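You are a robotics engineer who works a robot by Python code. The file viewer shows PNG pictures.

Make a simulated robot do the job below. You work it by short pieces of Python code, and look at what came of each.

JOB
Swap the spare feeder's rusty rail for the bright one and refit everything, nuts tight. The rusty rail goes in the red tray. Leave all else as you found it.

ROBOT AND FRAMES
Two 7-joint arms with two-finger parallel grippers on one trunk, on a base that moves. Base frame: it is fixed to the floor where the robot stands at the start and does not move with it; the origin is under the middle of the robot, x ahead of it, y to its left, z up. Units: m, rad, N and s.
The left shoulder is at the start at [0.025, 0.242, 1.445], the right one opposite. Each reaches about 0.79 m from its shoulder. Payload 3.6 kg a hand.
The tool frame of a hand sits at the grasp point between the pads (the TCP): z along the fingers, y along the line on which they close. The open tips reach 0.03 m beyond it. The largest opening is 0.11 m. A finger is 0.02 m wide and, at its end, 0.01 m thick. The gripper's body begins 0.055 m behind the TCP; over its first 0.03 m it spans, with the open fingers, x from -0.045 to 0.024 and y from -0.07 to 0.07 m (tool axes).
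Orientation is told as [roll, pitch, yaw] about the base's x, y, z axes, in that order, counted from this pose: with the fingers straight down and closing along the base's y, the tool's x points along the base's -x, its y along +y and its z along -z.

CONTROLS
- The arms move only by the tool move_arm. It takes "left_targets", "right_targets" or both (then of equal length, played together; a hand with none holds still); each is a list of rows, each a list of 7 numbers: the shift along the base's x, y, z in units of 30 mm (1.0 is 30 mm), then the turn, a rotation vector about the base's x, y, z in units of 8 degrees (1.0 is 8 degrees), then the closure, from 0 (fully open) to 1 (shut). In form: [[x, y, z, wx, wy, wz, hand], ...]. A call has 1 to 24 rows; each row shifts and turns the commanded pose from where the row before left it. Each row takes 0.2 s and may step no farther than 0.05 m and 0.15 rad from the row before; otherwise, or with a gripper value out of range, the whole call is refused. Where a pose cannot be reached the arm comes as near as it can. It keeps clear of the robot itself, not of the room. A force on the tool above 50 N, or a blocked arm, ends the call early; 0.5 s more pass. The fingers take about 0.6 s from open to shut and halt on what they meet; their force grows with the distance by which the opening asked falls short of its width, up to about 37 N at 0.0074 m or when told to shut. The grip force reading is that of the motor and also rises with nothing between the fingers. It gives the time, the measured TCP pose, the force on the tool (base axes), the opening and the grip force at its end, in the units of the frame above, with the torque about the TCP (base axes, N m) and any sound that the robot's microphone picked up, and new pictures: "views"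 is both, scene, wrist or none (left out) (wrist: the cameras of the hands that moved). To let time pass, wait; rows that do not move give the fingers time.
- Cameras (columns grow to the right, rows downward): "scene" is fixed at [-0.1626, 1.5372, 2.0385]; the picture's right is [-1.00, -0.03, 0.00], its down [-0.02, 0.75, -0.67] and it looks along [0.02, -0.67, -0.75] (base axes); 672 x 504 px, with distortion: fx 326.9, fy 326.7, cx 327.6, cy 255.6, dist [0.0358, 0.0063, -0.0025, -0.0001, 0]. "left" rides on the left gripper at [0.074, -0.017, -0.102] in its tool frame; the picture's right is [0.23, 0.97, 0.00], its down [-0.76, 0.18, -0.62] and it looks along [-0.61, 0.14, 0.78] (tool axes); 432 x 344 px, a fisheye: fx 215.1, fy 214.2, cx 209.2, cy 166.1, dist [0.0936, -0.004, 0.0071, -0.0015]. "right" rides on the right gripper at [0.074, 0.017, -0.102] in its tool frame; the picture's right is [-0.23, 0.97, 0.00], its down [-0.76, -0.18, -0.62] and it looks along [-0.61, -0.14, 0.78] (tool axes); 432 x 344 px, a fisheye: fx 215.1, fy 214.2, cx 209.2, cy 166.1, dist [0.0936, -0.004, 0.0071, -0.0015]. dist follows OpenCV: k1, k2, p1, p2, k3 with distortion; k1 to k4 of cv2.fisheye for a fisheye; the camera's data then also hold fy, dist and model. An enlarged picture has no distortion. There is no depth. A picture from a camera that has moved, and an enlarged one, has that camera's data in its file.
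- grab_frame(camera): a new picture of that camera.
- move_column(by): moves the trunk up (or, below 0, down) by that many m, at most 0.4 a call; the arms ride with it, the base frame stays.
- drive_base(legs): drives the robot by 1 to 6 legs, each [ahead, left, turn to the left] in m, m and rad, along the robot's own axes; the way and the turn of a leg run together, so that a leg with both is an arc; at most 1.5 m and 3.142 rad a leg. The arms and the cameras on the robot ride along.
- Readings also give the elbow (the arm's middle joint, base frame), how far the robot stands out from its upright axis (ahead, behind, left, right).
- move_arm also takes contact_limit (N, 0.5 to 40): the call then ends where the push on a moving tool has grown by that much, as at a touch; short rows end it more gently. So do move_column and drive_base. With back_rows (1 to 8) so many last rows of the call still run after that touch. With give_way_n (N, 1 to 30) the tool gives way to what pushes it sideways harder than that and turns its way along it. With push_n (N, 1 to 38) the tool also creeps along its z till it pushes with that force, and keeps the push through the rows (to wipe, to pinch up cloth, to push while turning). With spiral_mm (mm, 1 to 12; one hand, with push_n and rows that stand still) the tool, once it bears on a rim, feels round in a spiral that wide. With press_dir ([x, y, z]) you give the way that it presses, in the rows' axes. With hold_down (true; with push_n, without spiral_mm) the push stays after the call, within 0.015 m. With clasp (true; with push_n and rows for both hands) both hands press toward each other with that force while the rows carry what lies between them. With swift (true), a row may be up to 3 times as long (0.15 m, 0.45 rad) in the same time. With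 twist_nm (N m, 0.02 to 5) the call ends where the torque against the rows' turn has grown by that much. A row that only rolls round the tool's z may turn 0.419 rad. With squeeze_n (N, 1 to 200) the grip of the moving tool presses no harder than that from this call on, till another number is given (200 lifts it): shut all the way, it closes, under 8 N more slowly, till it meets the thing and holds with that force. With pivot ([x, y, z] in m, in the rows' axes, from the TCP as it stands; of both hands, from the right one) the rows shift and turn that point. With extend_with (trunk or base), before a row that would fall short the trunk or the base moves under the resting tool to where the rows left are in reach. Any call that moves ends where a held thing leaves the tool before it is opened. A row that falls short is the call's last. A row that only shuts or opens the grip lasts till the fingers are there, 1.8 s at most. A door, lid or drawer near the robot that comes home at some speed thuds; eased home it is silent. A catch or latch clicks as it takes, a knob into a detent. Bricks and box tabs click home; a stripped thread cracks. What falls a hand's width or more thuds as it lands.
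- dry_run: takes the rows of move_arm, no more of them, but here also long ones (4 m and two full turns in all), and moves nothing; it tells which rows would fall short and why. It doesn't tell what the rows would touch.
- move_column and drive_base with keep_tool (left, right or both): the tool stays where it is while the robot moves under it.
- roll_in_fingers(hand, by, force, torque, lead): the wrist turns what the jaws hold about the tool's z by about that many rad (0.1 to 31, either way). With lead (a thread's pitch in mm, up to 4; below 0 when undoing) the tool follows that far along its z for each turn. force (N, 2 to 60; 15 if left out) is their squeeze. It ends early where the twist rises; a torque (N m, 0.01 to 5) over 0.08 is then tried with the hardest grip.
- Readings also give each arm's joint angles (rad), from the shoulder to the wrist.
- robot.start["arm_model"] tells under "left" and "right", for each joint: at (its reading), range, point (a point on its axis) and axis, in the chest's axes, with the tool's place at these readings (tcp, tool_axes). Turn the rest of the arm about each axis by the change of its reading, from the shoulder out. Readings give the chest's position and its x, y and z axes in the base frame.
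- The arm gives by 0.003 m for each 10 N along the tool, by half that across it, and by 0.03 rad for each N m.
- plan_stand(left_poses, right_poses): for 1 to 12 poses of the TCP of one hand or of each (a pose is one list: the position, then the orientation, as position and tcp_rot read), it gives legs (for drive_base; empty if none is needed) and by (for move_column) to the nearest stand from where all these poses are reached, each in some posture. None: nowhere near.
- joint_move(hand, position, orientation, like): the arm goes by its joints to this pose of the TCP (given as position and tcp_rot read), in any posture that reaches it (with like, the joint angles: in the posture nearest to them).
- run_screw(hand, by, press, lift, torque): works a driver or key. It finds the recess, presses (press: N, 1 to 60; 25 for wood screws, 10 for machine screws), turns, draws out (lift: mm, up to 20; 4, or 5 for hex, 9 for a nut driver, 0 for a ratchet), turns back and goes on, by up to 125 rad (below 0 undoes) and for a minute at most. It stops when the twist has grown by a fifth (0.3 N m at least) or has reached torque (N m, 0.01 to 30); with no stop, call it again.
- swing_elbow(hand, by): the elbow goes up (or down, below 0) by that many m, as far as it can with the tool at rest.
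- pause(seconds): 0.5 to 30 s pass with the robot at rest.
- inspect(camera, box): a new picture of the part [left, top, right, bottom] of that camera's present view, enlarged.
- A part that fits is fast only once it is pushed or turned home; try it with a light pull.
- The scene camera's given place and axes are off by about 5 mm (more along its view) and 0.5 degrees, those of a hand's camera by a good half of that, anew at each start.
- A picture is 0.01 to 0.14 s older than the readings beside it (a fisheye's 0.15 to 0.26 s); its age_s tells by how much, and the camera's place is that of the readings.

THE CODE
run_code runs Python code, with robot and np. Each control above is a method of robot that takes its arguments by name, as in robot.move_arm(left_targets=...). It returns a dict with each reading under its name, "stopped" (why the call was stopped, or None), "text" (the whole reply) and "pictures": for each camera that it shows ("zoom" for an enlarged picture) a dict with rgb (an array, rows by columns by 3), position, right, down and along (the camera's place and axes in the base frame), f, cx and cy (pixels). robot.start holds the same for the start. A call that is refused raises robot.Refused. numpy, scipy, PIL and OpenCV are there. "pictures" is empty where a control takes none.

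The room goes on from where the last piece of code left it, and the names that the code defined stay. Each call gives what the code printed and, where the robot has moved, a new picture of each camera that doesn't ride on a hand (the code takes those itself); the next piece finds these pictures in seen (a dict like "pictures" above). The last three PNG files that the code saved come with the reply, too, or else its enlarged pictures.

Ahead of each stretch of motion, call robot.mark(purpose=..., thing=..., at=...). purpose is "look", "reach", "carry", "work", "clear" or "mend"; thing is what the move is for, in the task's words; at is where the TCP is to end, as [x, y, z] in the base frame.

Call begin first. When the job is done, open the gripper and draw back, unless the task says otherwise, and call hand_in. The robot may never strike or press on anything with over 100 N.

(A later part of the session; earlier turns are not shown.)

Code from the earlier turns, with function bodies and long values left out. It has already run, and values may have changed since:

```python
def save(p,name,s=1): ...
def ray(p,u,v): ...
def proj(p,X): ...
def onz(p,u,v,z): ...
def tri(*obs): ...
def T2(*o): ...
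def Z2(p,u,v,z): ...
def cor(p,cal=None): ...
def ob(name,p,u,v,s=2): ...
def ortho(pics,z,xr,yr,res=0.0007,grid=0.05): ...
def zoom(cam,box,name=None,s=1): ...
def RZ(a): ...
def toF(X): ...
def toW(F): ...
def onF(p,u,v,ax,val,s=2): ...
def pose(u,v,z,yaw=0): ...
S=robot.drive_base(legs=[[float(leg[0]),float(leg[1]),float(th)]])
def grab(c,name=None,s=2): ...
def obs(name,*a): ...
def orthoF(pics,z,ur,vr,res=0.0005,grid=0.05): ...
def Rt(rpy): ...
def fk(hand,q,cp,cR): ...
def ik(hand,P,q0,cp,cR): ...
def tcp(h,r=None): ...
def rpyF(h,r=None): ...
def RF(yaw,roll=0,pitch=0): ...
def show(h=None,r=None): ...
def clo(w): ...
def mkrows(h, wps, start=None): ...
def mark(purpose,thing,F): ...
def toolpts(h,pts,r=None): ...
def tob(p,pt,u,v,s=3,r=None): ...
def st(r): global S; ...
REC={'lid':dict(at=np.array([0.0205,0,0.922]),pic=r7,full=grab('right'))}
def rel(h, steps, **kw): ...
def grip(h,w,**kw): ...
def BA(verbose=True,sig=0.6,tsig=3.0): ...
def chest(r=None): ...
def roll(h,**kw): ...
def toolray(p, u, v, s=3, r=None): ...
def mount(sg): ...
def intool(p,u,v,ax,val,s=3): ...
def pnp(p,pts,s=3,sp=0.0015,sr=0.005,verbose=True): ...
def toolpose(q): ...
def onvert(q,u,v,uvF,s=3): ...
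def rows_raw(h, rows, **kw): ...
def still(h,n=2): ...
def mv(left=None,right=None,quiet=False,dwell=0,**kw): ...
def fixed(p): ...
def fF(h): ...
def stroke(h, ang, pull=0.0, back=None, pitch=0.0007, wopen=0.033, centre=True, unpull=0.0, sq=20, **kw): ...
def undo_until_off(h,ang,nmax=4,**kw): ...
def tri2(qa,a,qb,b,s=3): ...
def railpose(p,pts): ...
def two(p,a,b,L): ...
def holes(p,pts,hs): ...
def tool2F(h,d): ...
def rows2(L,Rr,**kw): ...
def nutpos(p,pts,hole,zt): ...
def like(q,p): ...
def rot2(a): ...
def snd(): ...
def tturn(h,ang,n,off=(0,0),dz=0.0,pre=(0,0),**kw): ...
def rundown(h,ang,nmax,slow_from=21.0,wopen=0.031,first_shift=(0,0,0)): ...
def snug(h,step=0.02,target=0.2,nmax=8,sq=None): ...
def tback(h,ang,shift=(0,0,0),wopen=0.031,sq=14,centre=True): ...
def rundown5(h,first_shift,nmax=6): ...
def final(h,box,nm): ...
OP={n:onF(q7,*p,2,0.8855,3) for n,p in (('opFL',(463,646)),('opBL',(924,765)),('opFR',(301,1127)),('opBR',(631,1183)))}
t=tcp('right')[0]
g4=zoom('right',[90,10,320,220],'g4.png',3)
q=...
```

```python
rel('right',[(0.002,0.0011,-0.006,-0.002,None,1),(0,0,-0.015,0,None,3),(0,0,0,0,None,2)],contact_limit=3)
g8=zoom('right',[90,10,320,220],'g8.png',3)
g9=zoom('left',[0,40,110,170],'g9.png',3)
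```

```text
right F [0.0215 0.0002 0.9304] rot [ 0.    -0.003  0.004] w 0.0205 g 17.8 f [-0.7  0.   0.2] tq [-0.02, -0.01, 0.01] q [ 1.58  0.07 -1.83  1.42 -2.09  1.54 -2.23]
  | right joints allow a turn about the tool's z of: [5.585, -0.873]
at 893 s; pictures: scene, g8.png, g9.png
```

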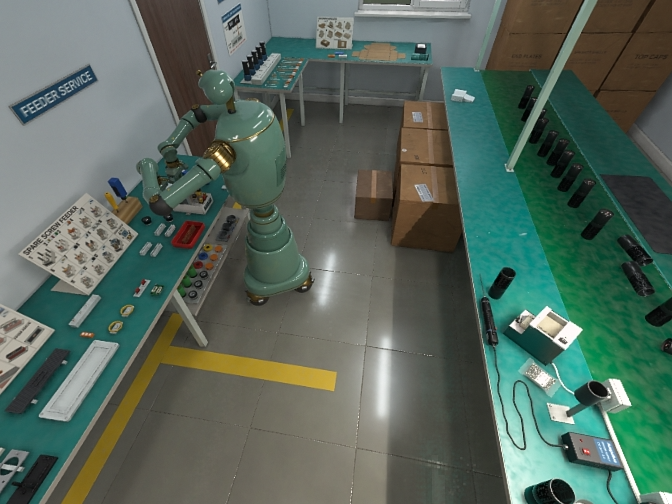

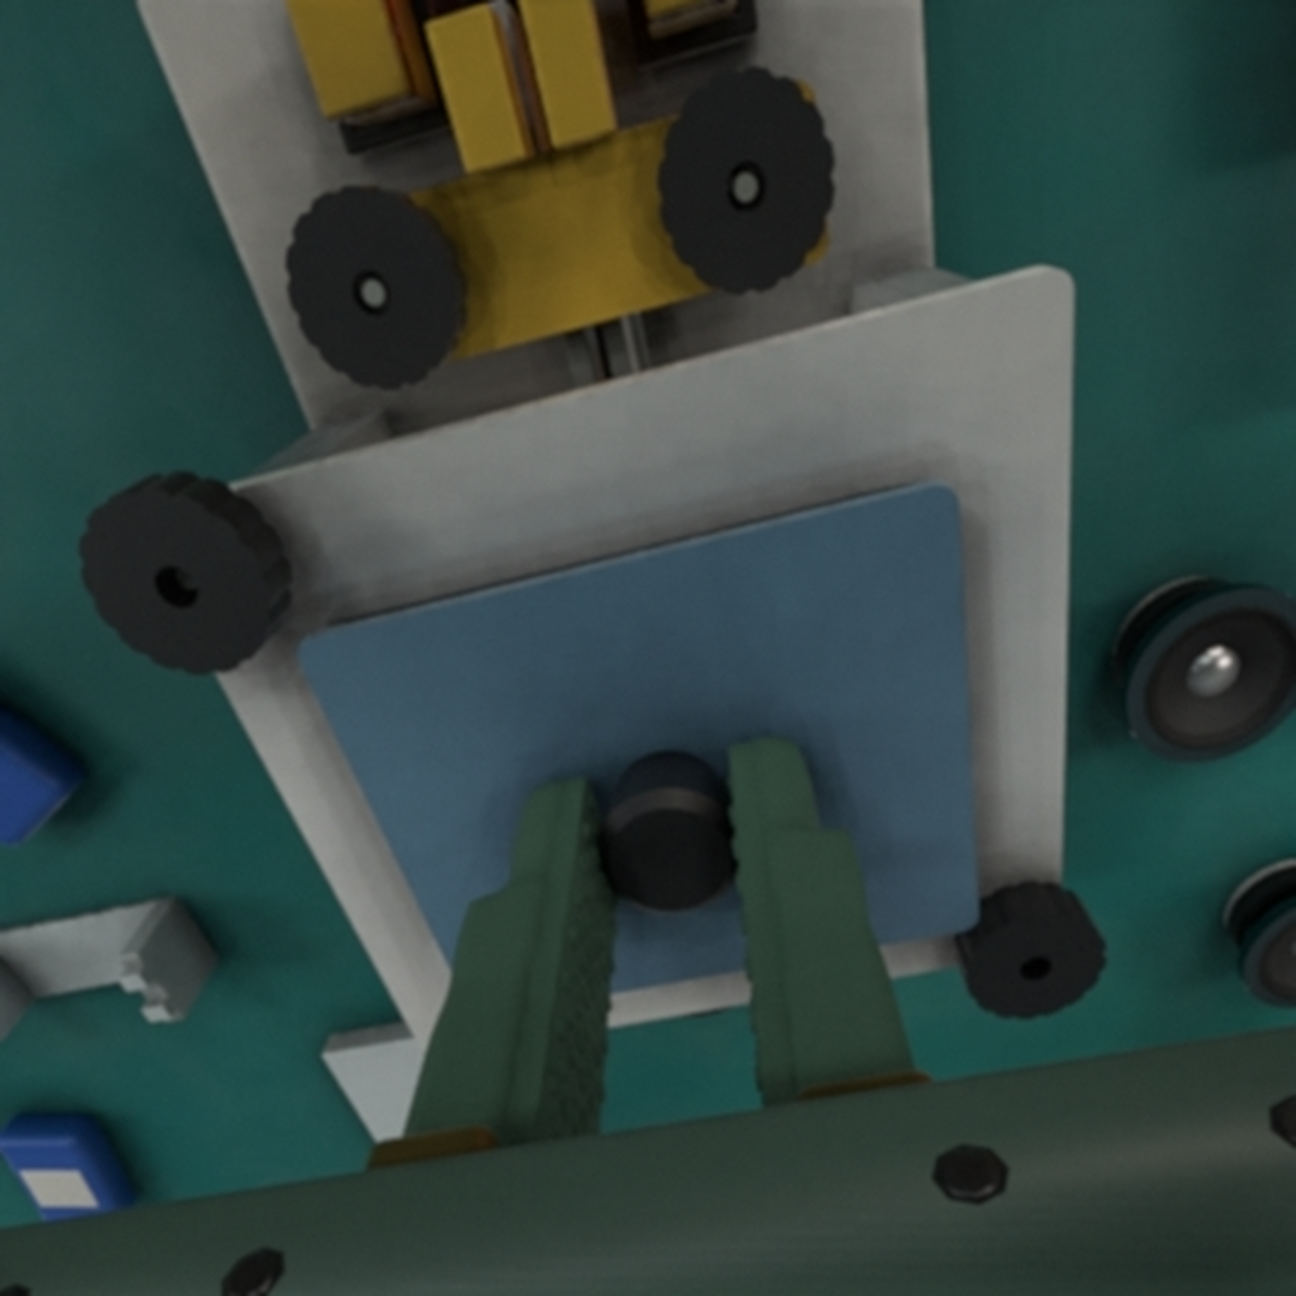

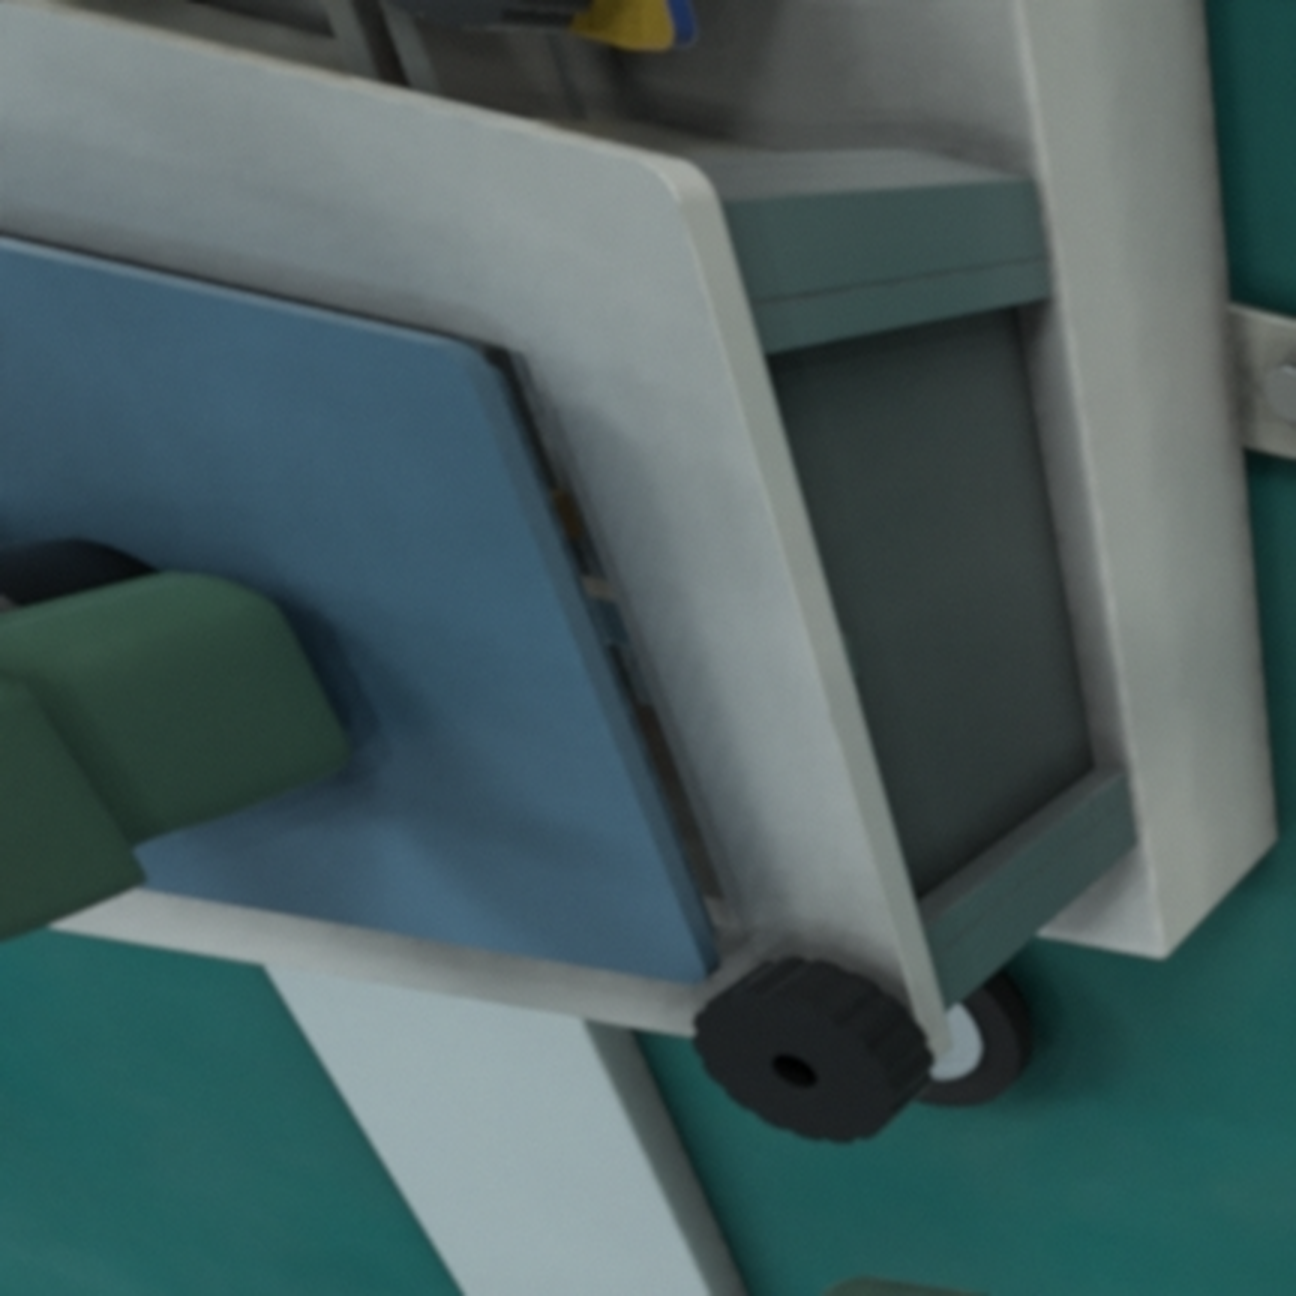

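```python
rel('right',[(-0.0012,-0.0008,-0.001,0,None,1),(0,0,-0.0105,0,None,7),(0,0,0,0,None,2)],contact_limit=3)
g10=zoom('right',[90,10,320,220],'g10.png',3)
g11=zoom('left',[0,40,110,170],'g11.png',3)
```

```text
right F [ 0.0201 -0.001   0.9225] rot [ 0.    -0.003  0.004] w 0.0205 g 17.9 f [ 0.1 -0.1  0.2] tq [-0.02, -0.01, -0.01] q [ 1.56  0.07 -1.83  1.41 -2.09  1.53 -2.23]
STOPPED stopped in row 8 (right hand): the force on the tool changed by as much as was asked; the commanded pose now lies on the row's line, as far along as the tool got
  | right joints allow a turn about the tool's z of: [5.585, -0.873]
  | stopped in row 8 (right hand): the force on the tool changed by as much as was asked; the commanded pose now lies on the row's line, as far along as the tool got
at 895 s; pictures: scene, g10.png, g11.png
```

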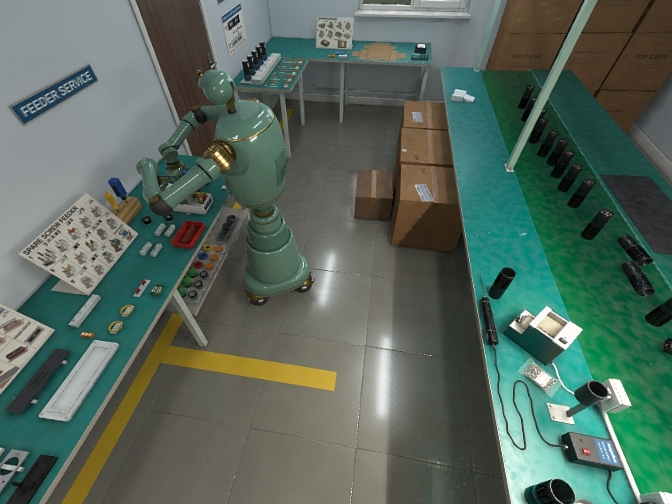

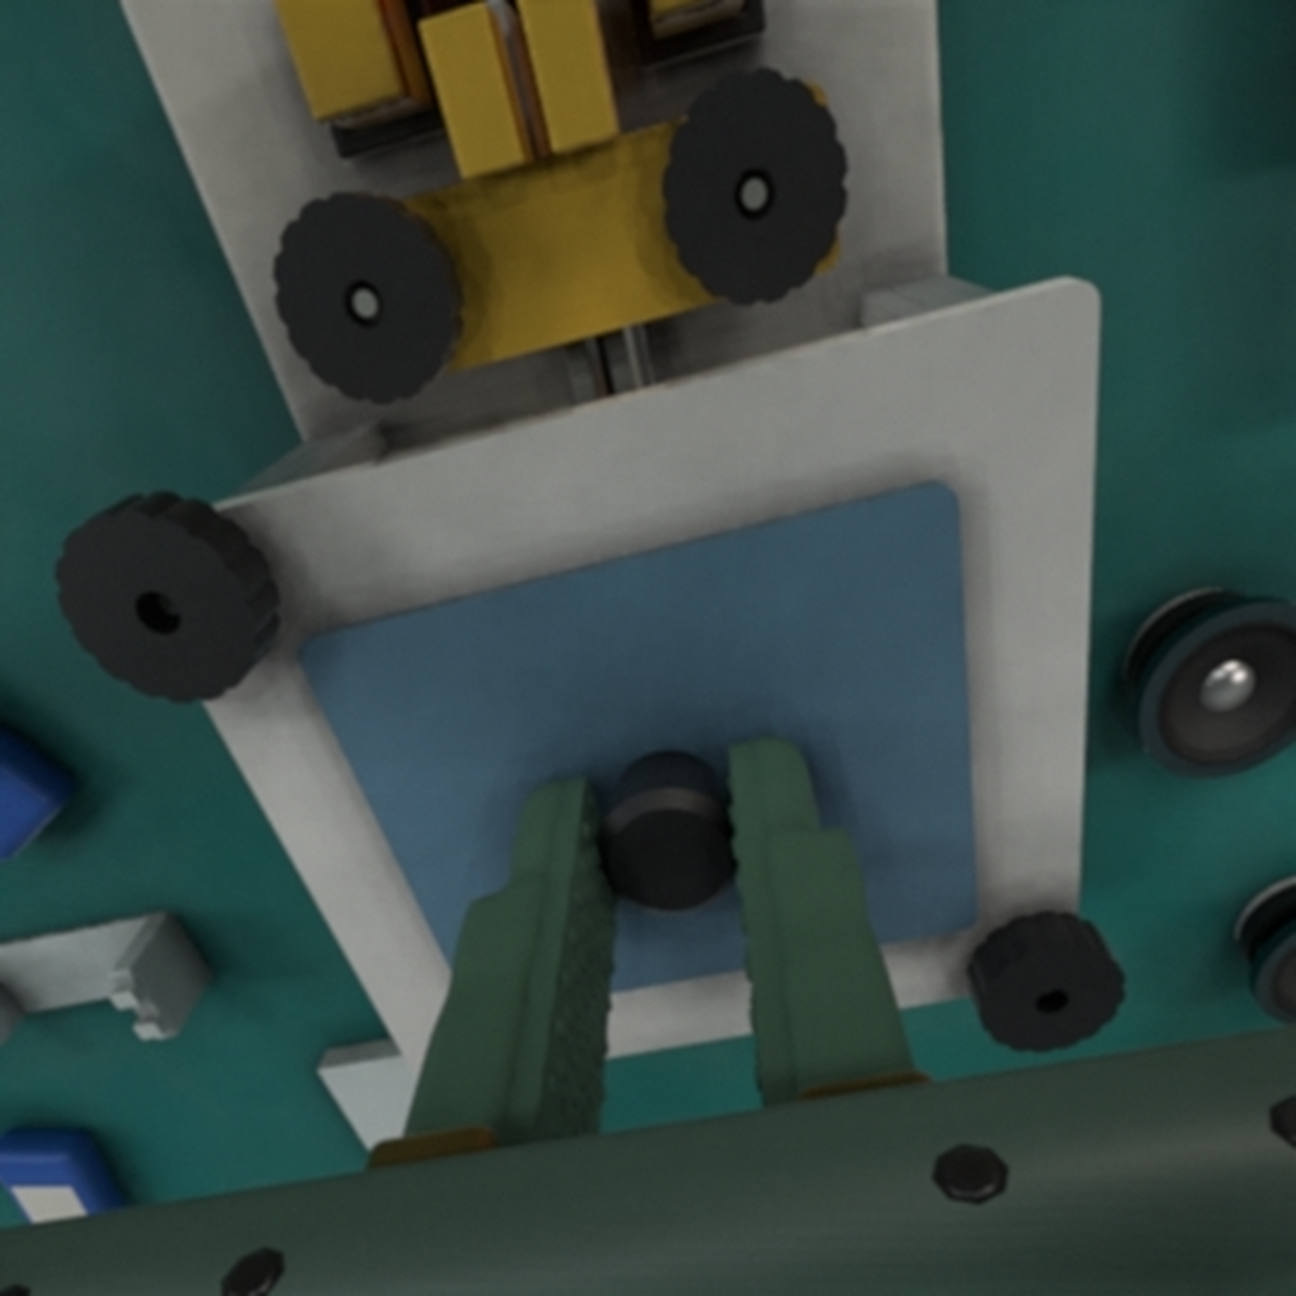

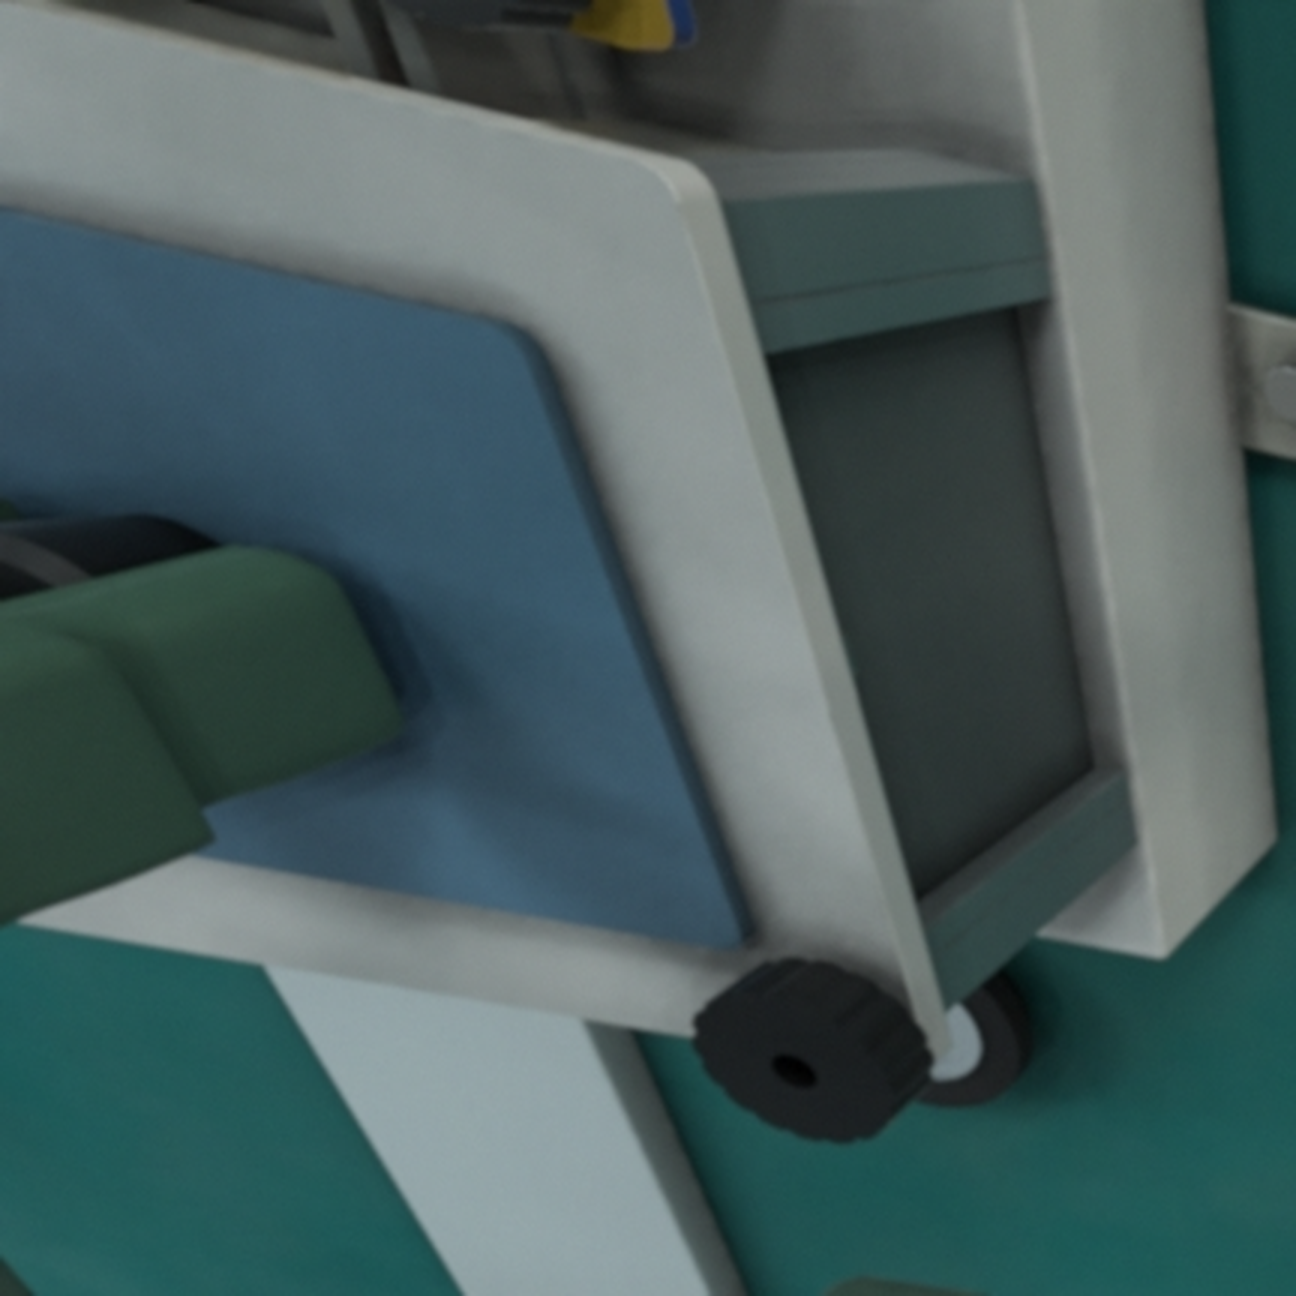

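```python
mark('clear','lid',(-0.07,-0.12,1.04))
rel('right',[(0,0,0,0,0.04,1),(0,0,0.015,0,0.045,1)])
mv(left=[(-0.01,0.21,0.99,0,0.06,0.02),(-0.08,0.2,1.04,0,0.09,0.025)],right=[(0.015,-0.005,0.98,0,0.06,0.02),(-0.07,-0.12,1.04,0,0.09,0.03)],dwell=2)
k1=grab('left','k1.png',3); k2=grab('right','k2.png',3)
```

```text
right F [ 0.0197 -0.0002  0.9378] rot [ 0.    -0.003  0.005] w 0.0444 g 0.1 f [-0.2 -0.2 -0.9] tq [-0.01, -0.01, 0.01] q [ 1.59  0.07 -1.82  1.43 -2.08  1.55 -2.23]
  | right joints allow a turn about the tool's z of: [5.585, -0.873]
left F [-0.0812  0.2002  1.0387] rot [ 0.004  0.004 -0.001] w 0.0906 g 0.0 f [0.2 0.1 0.1] tq [0.01, 0.03, 0.0] q [ 1.35  1.02 -1.24  2.32  2.23 -2.15  2.02]
right F [-0.0686 -0.1208  1.0381] rot [ 0.003  0.003 -0.003] w 0.0897 g 0.0 f [-0.1 -0.4  0.5] tq [-0.05, -0.02, 0.0] q [ 1.82  0.53 -1.76  2.13 -2.04  1.69 -2.07]
  | left joints allow a turn about the tool's z of: [5.411, -1.047]
  | right joints allow a turn about the tool's z of: [5.585, -1.047]
at 898 s; pictures: scene, k1.png, k2.png
```

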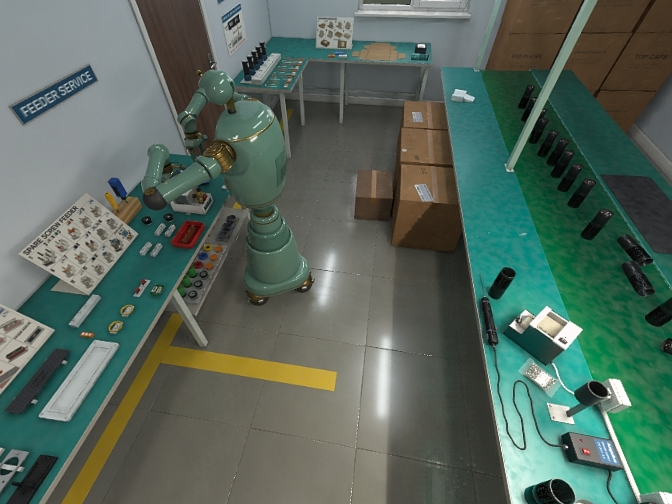

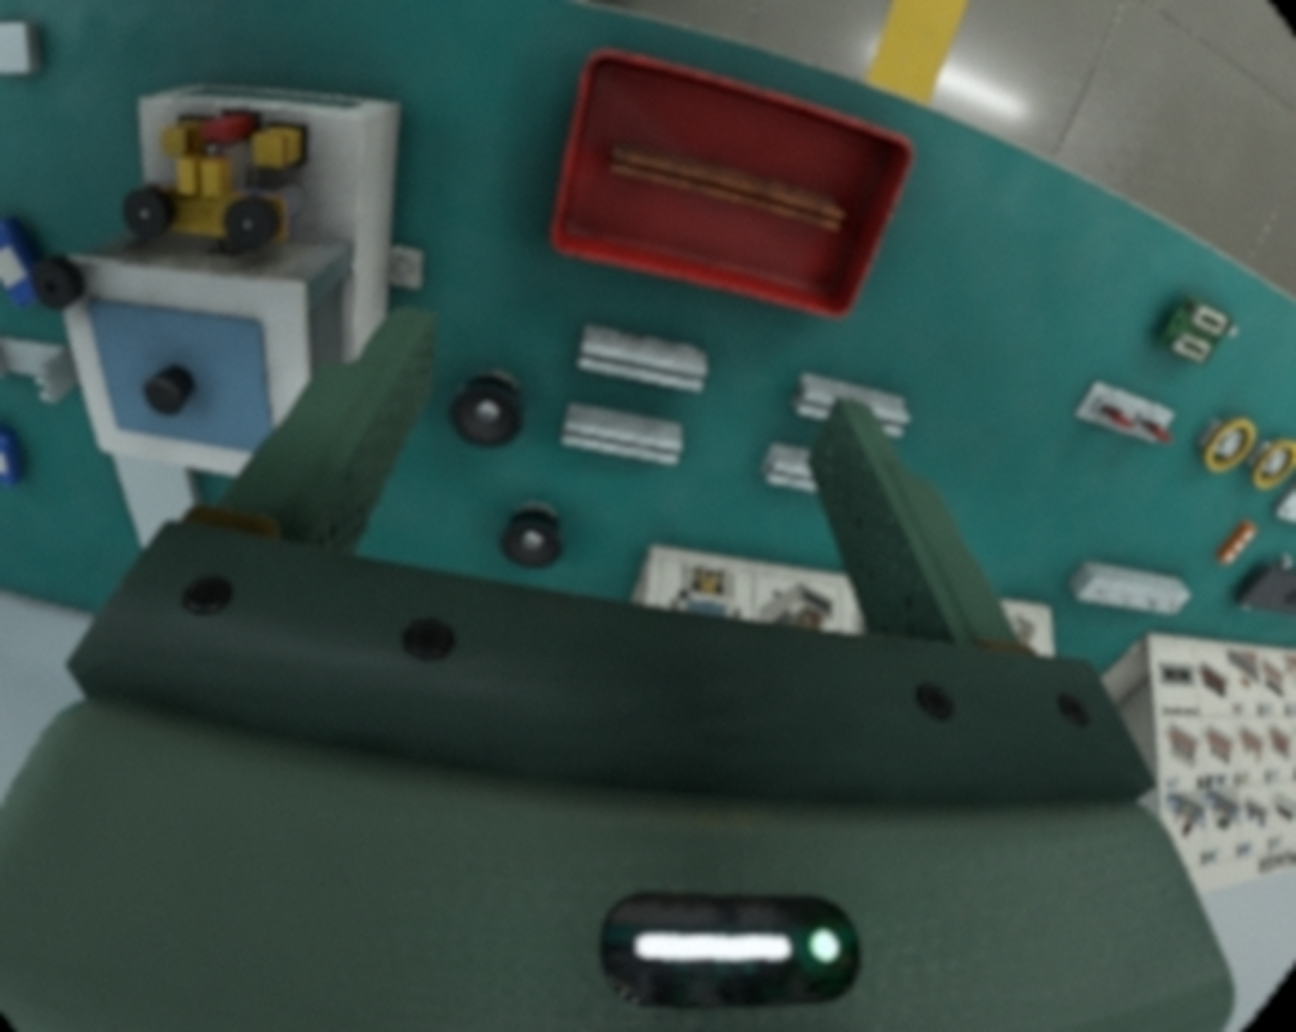

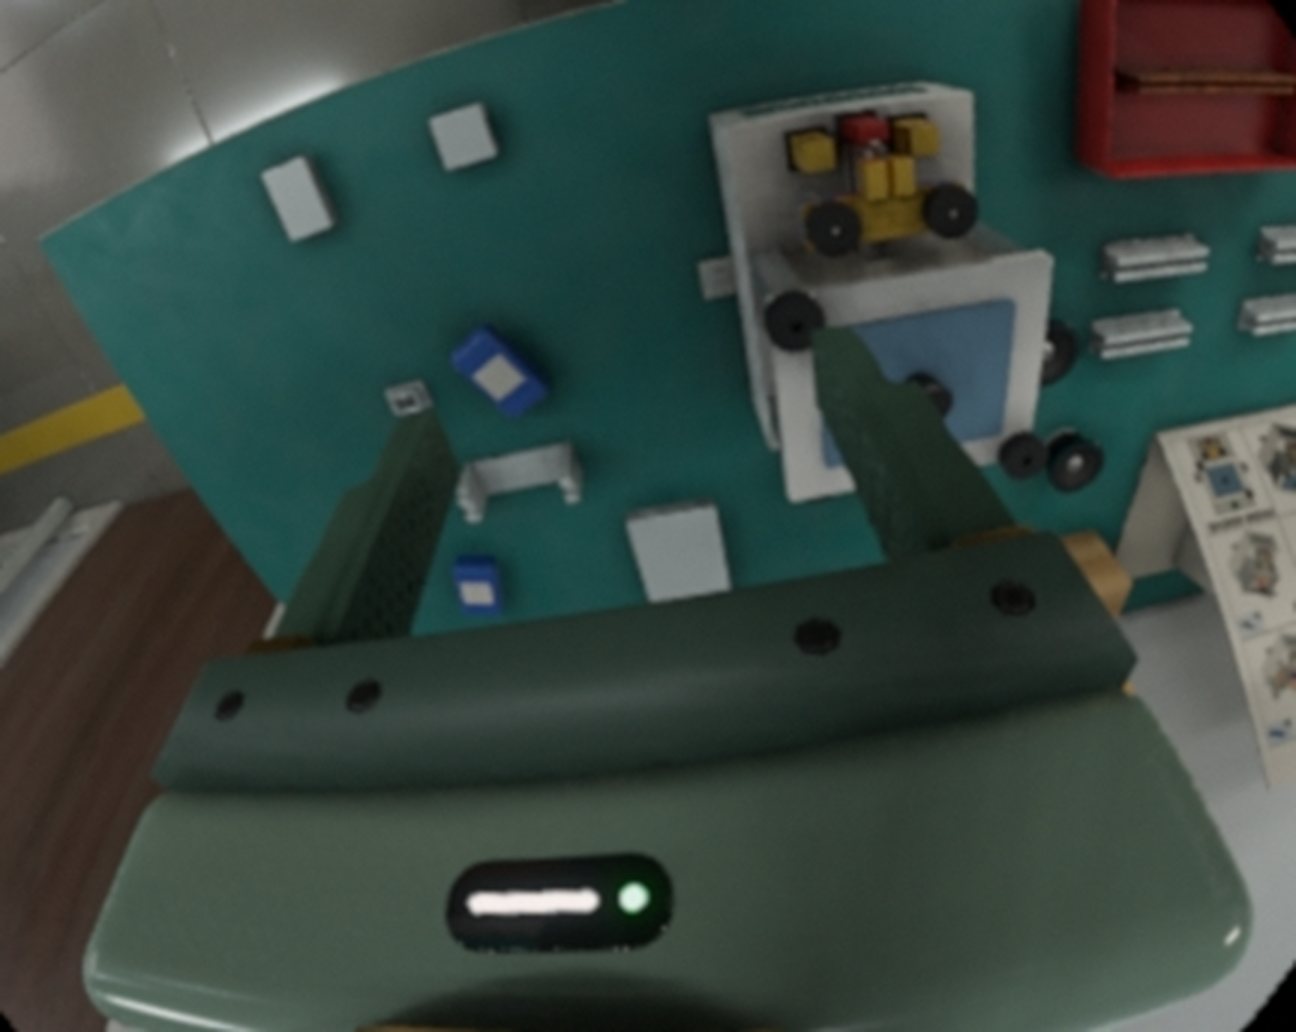

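```python
k3=zoom('left',[0,20,150,170],'k3.png',3)
k4_=zoom('right',[225,15,375,175],'k4.png',3)
from PIL import Image
s0=robot.start['pictures']['scene']['rgb']; s1=robot.grab_frame(camera='scene')['pictures']['scene']['rgb']
c=lambda a:np.array(Image.fromarray(np.asarray(a,np.uint8)[130:430,0:260]).resize((780,900),Image.LANCZOS))
Image.fromarray(np.hstack([c(s0),c(s1)])).save('cmp.png')
```

```text
at 898 s; pictures: k3.png, k4.png, cmp.png
```

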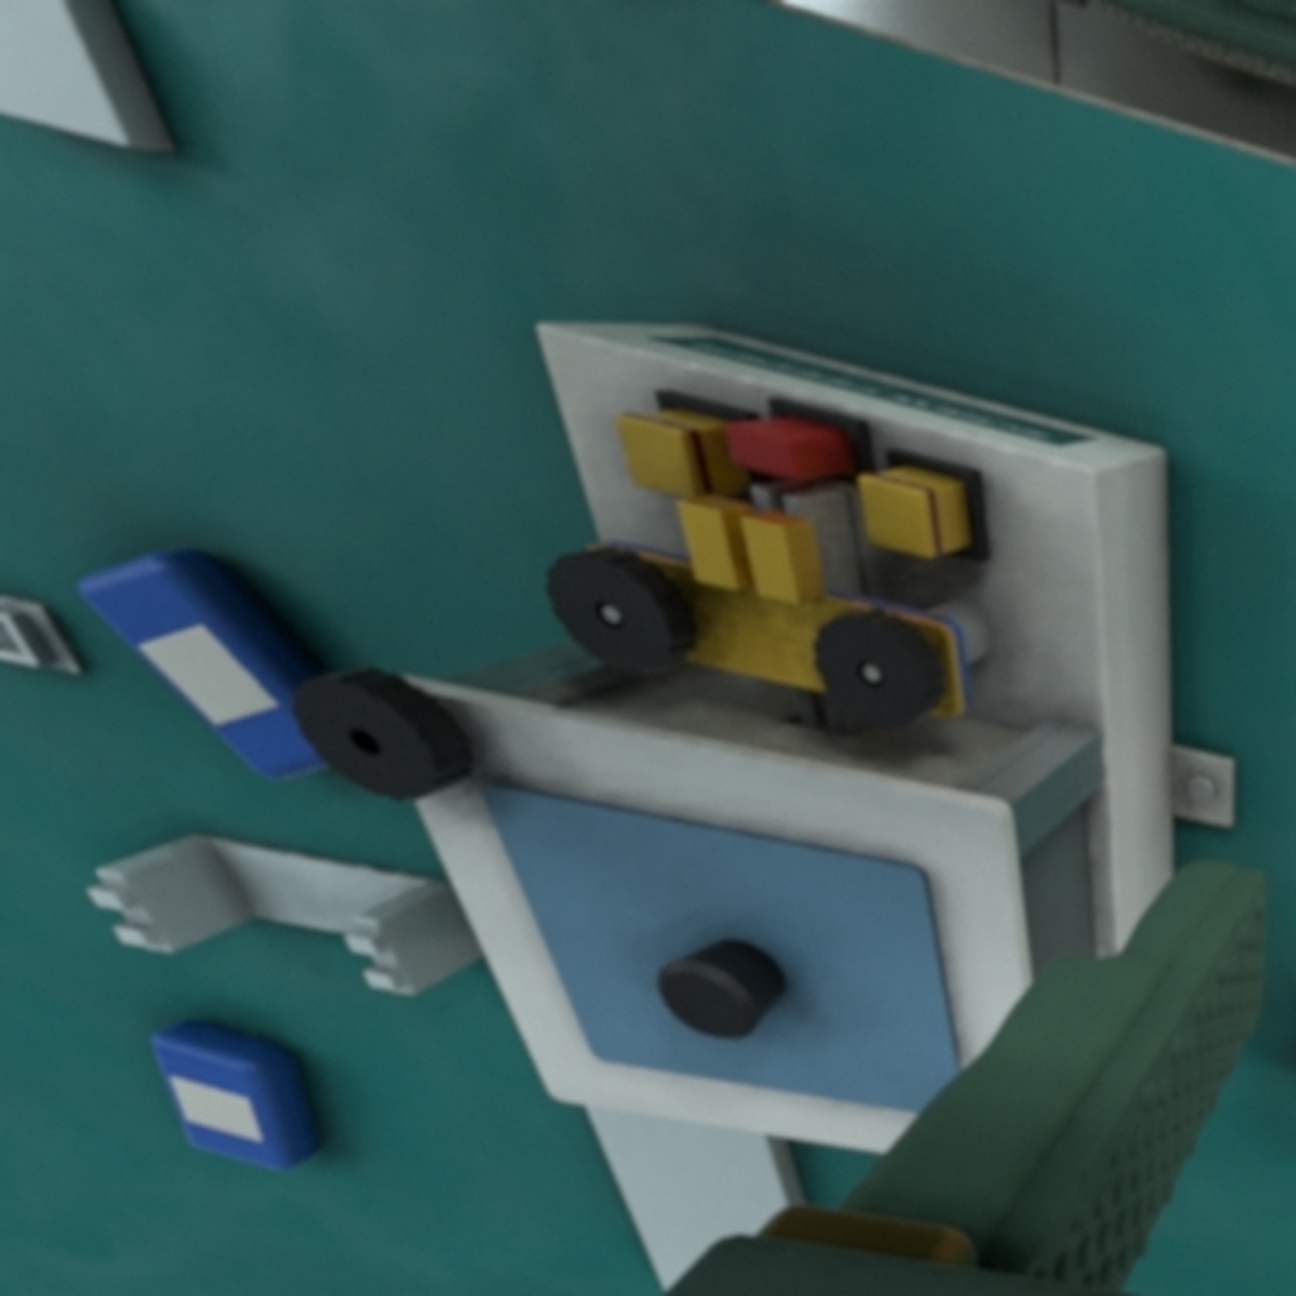

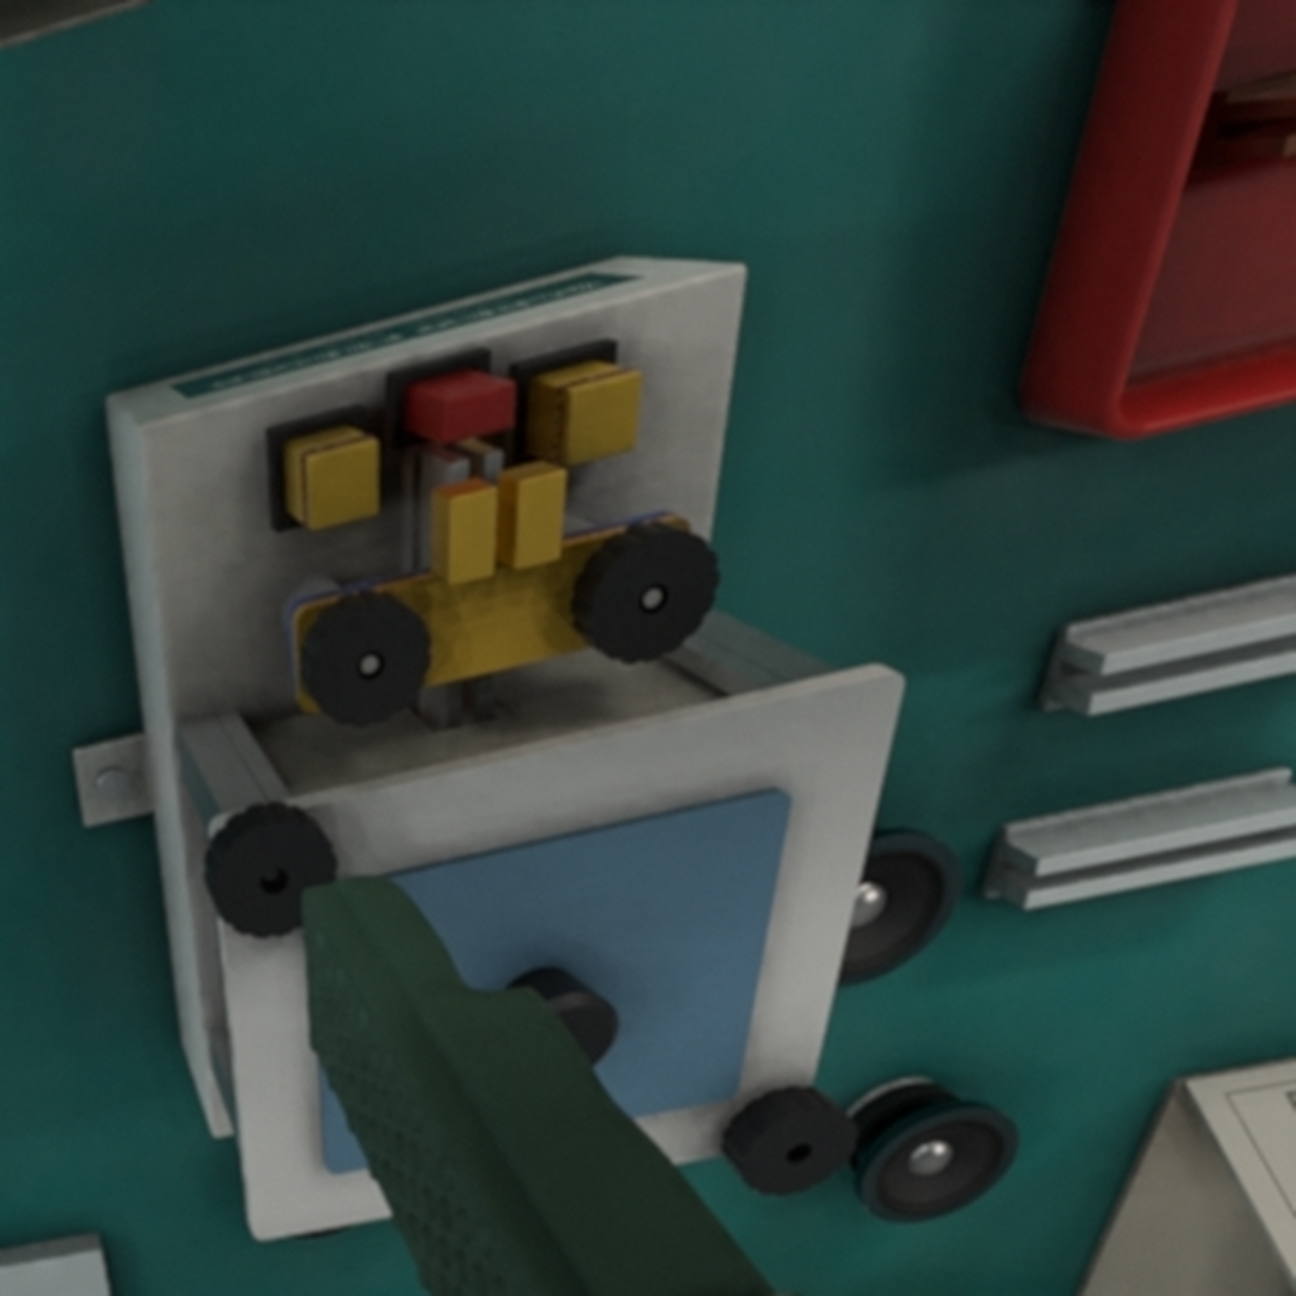

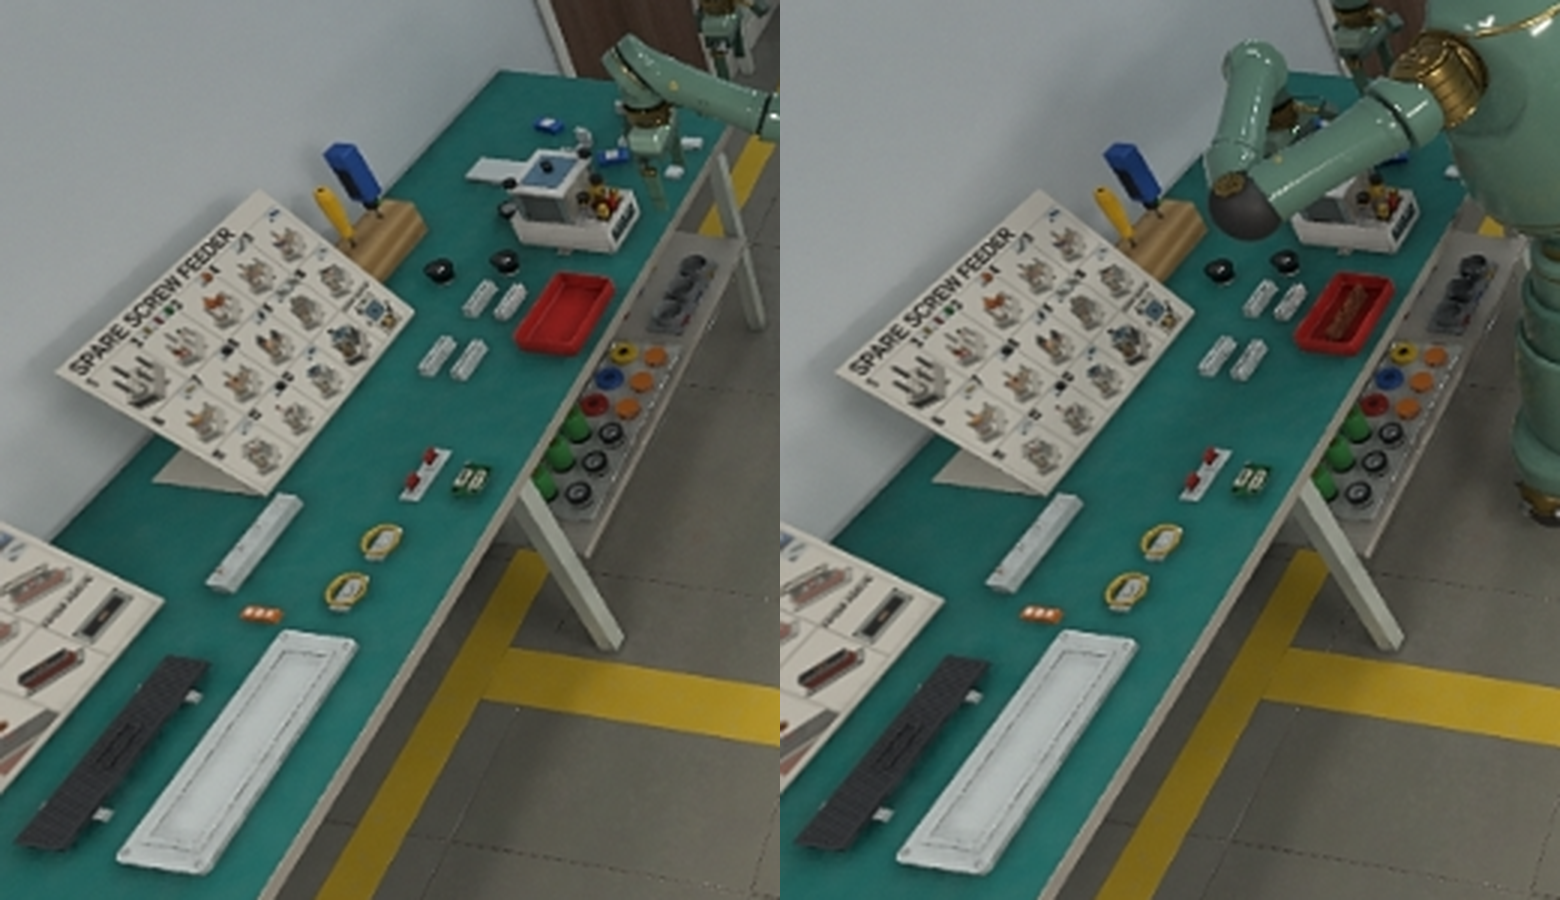

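Request:
hand_in()

```text
Handed in.
```

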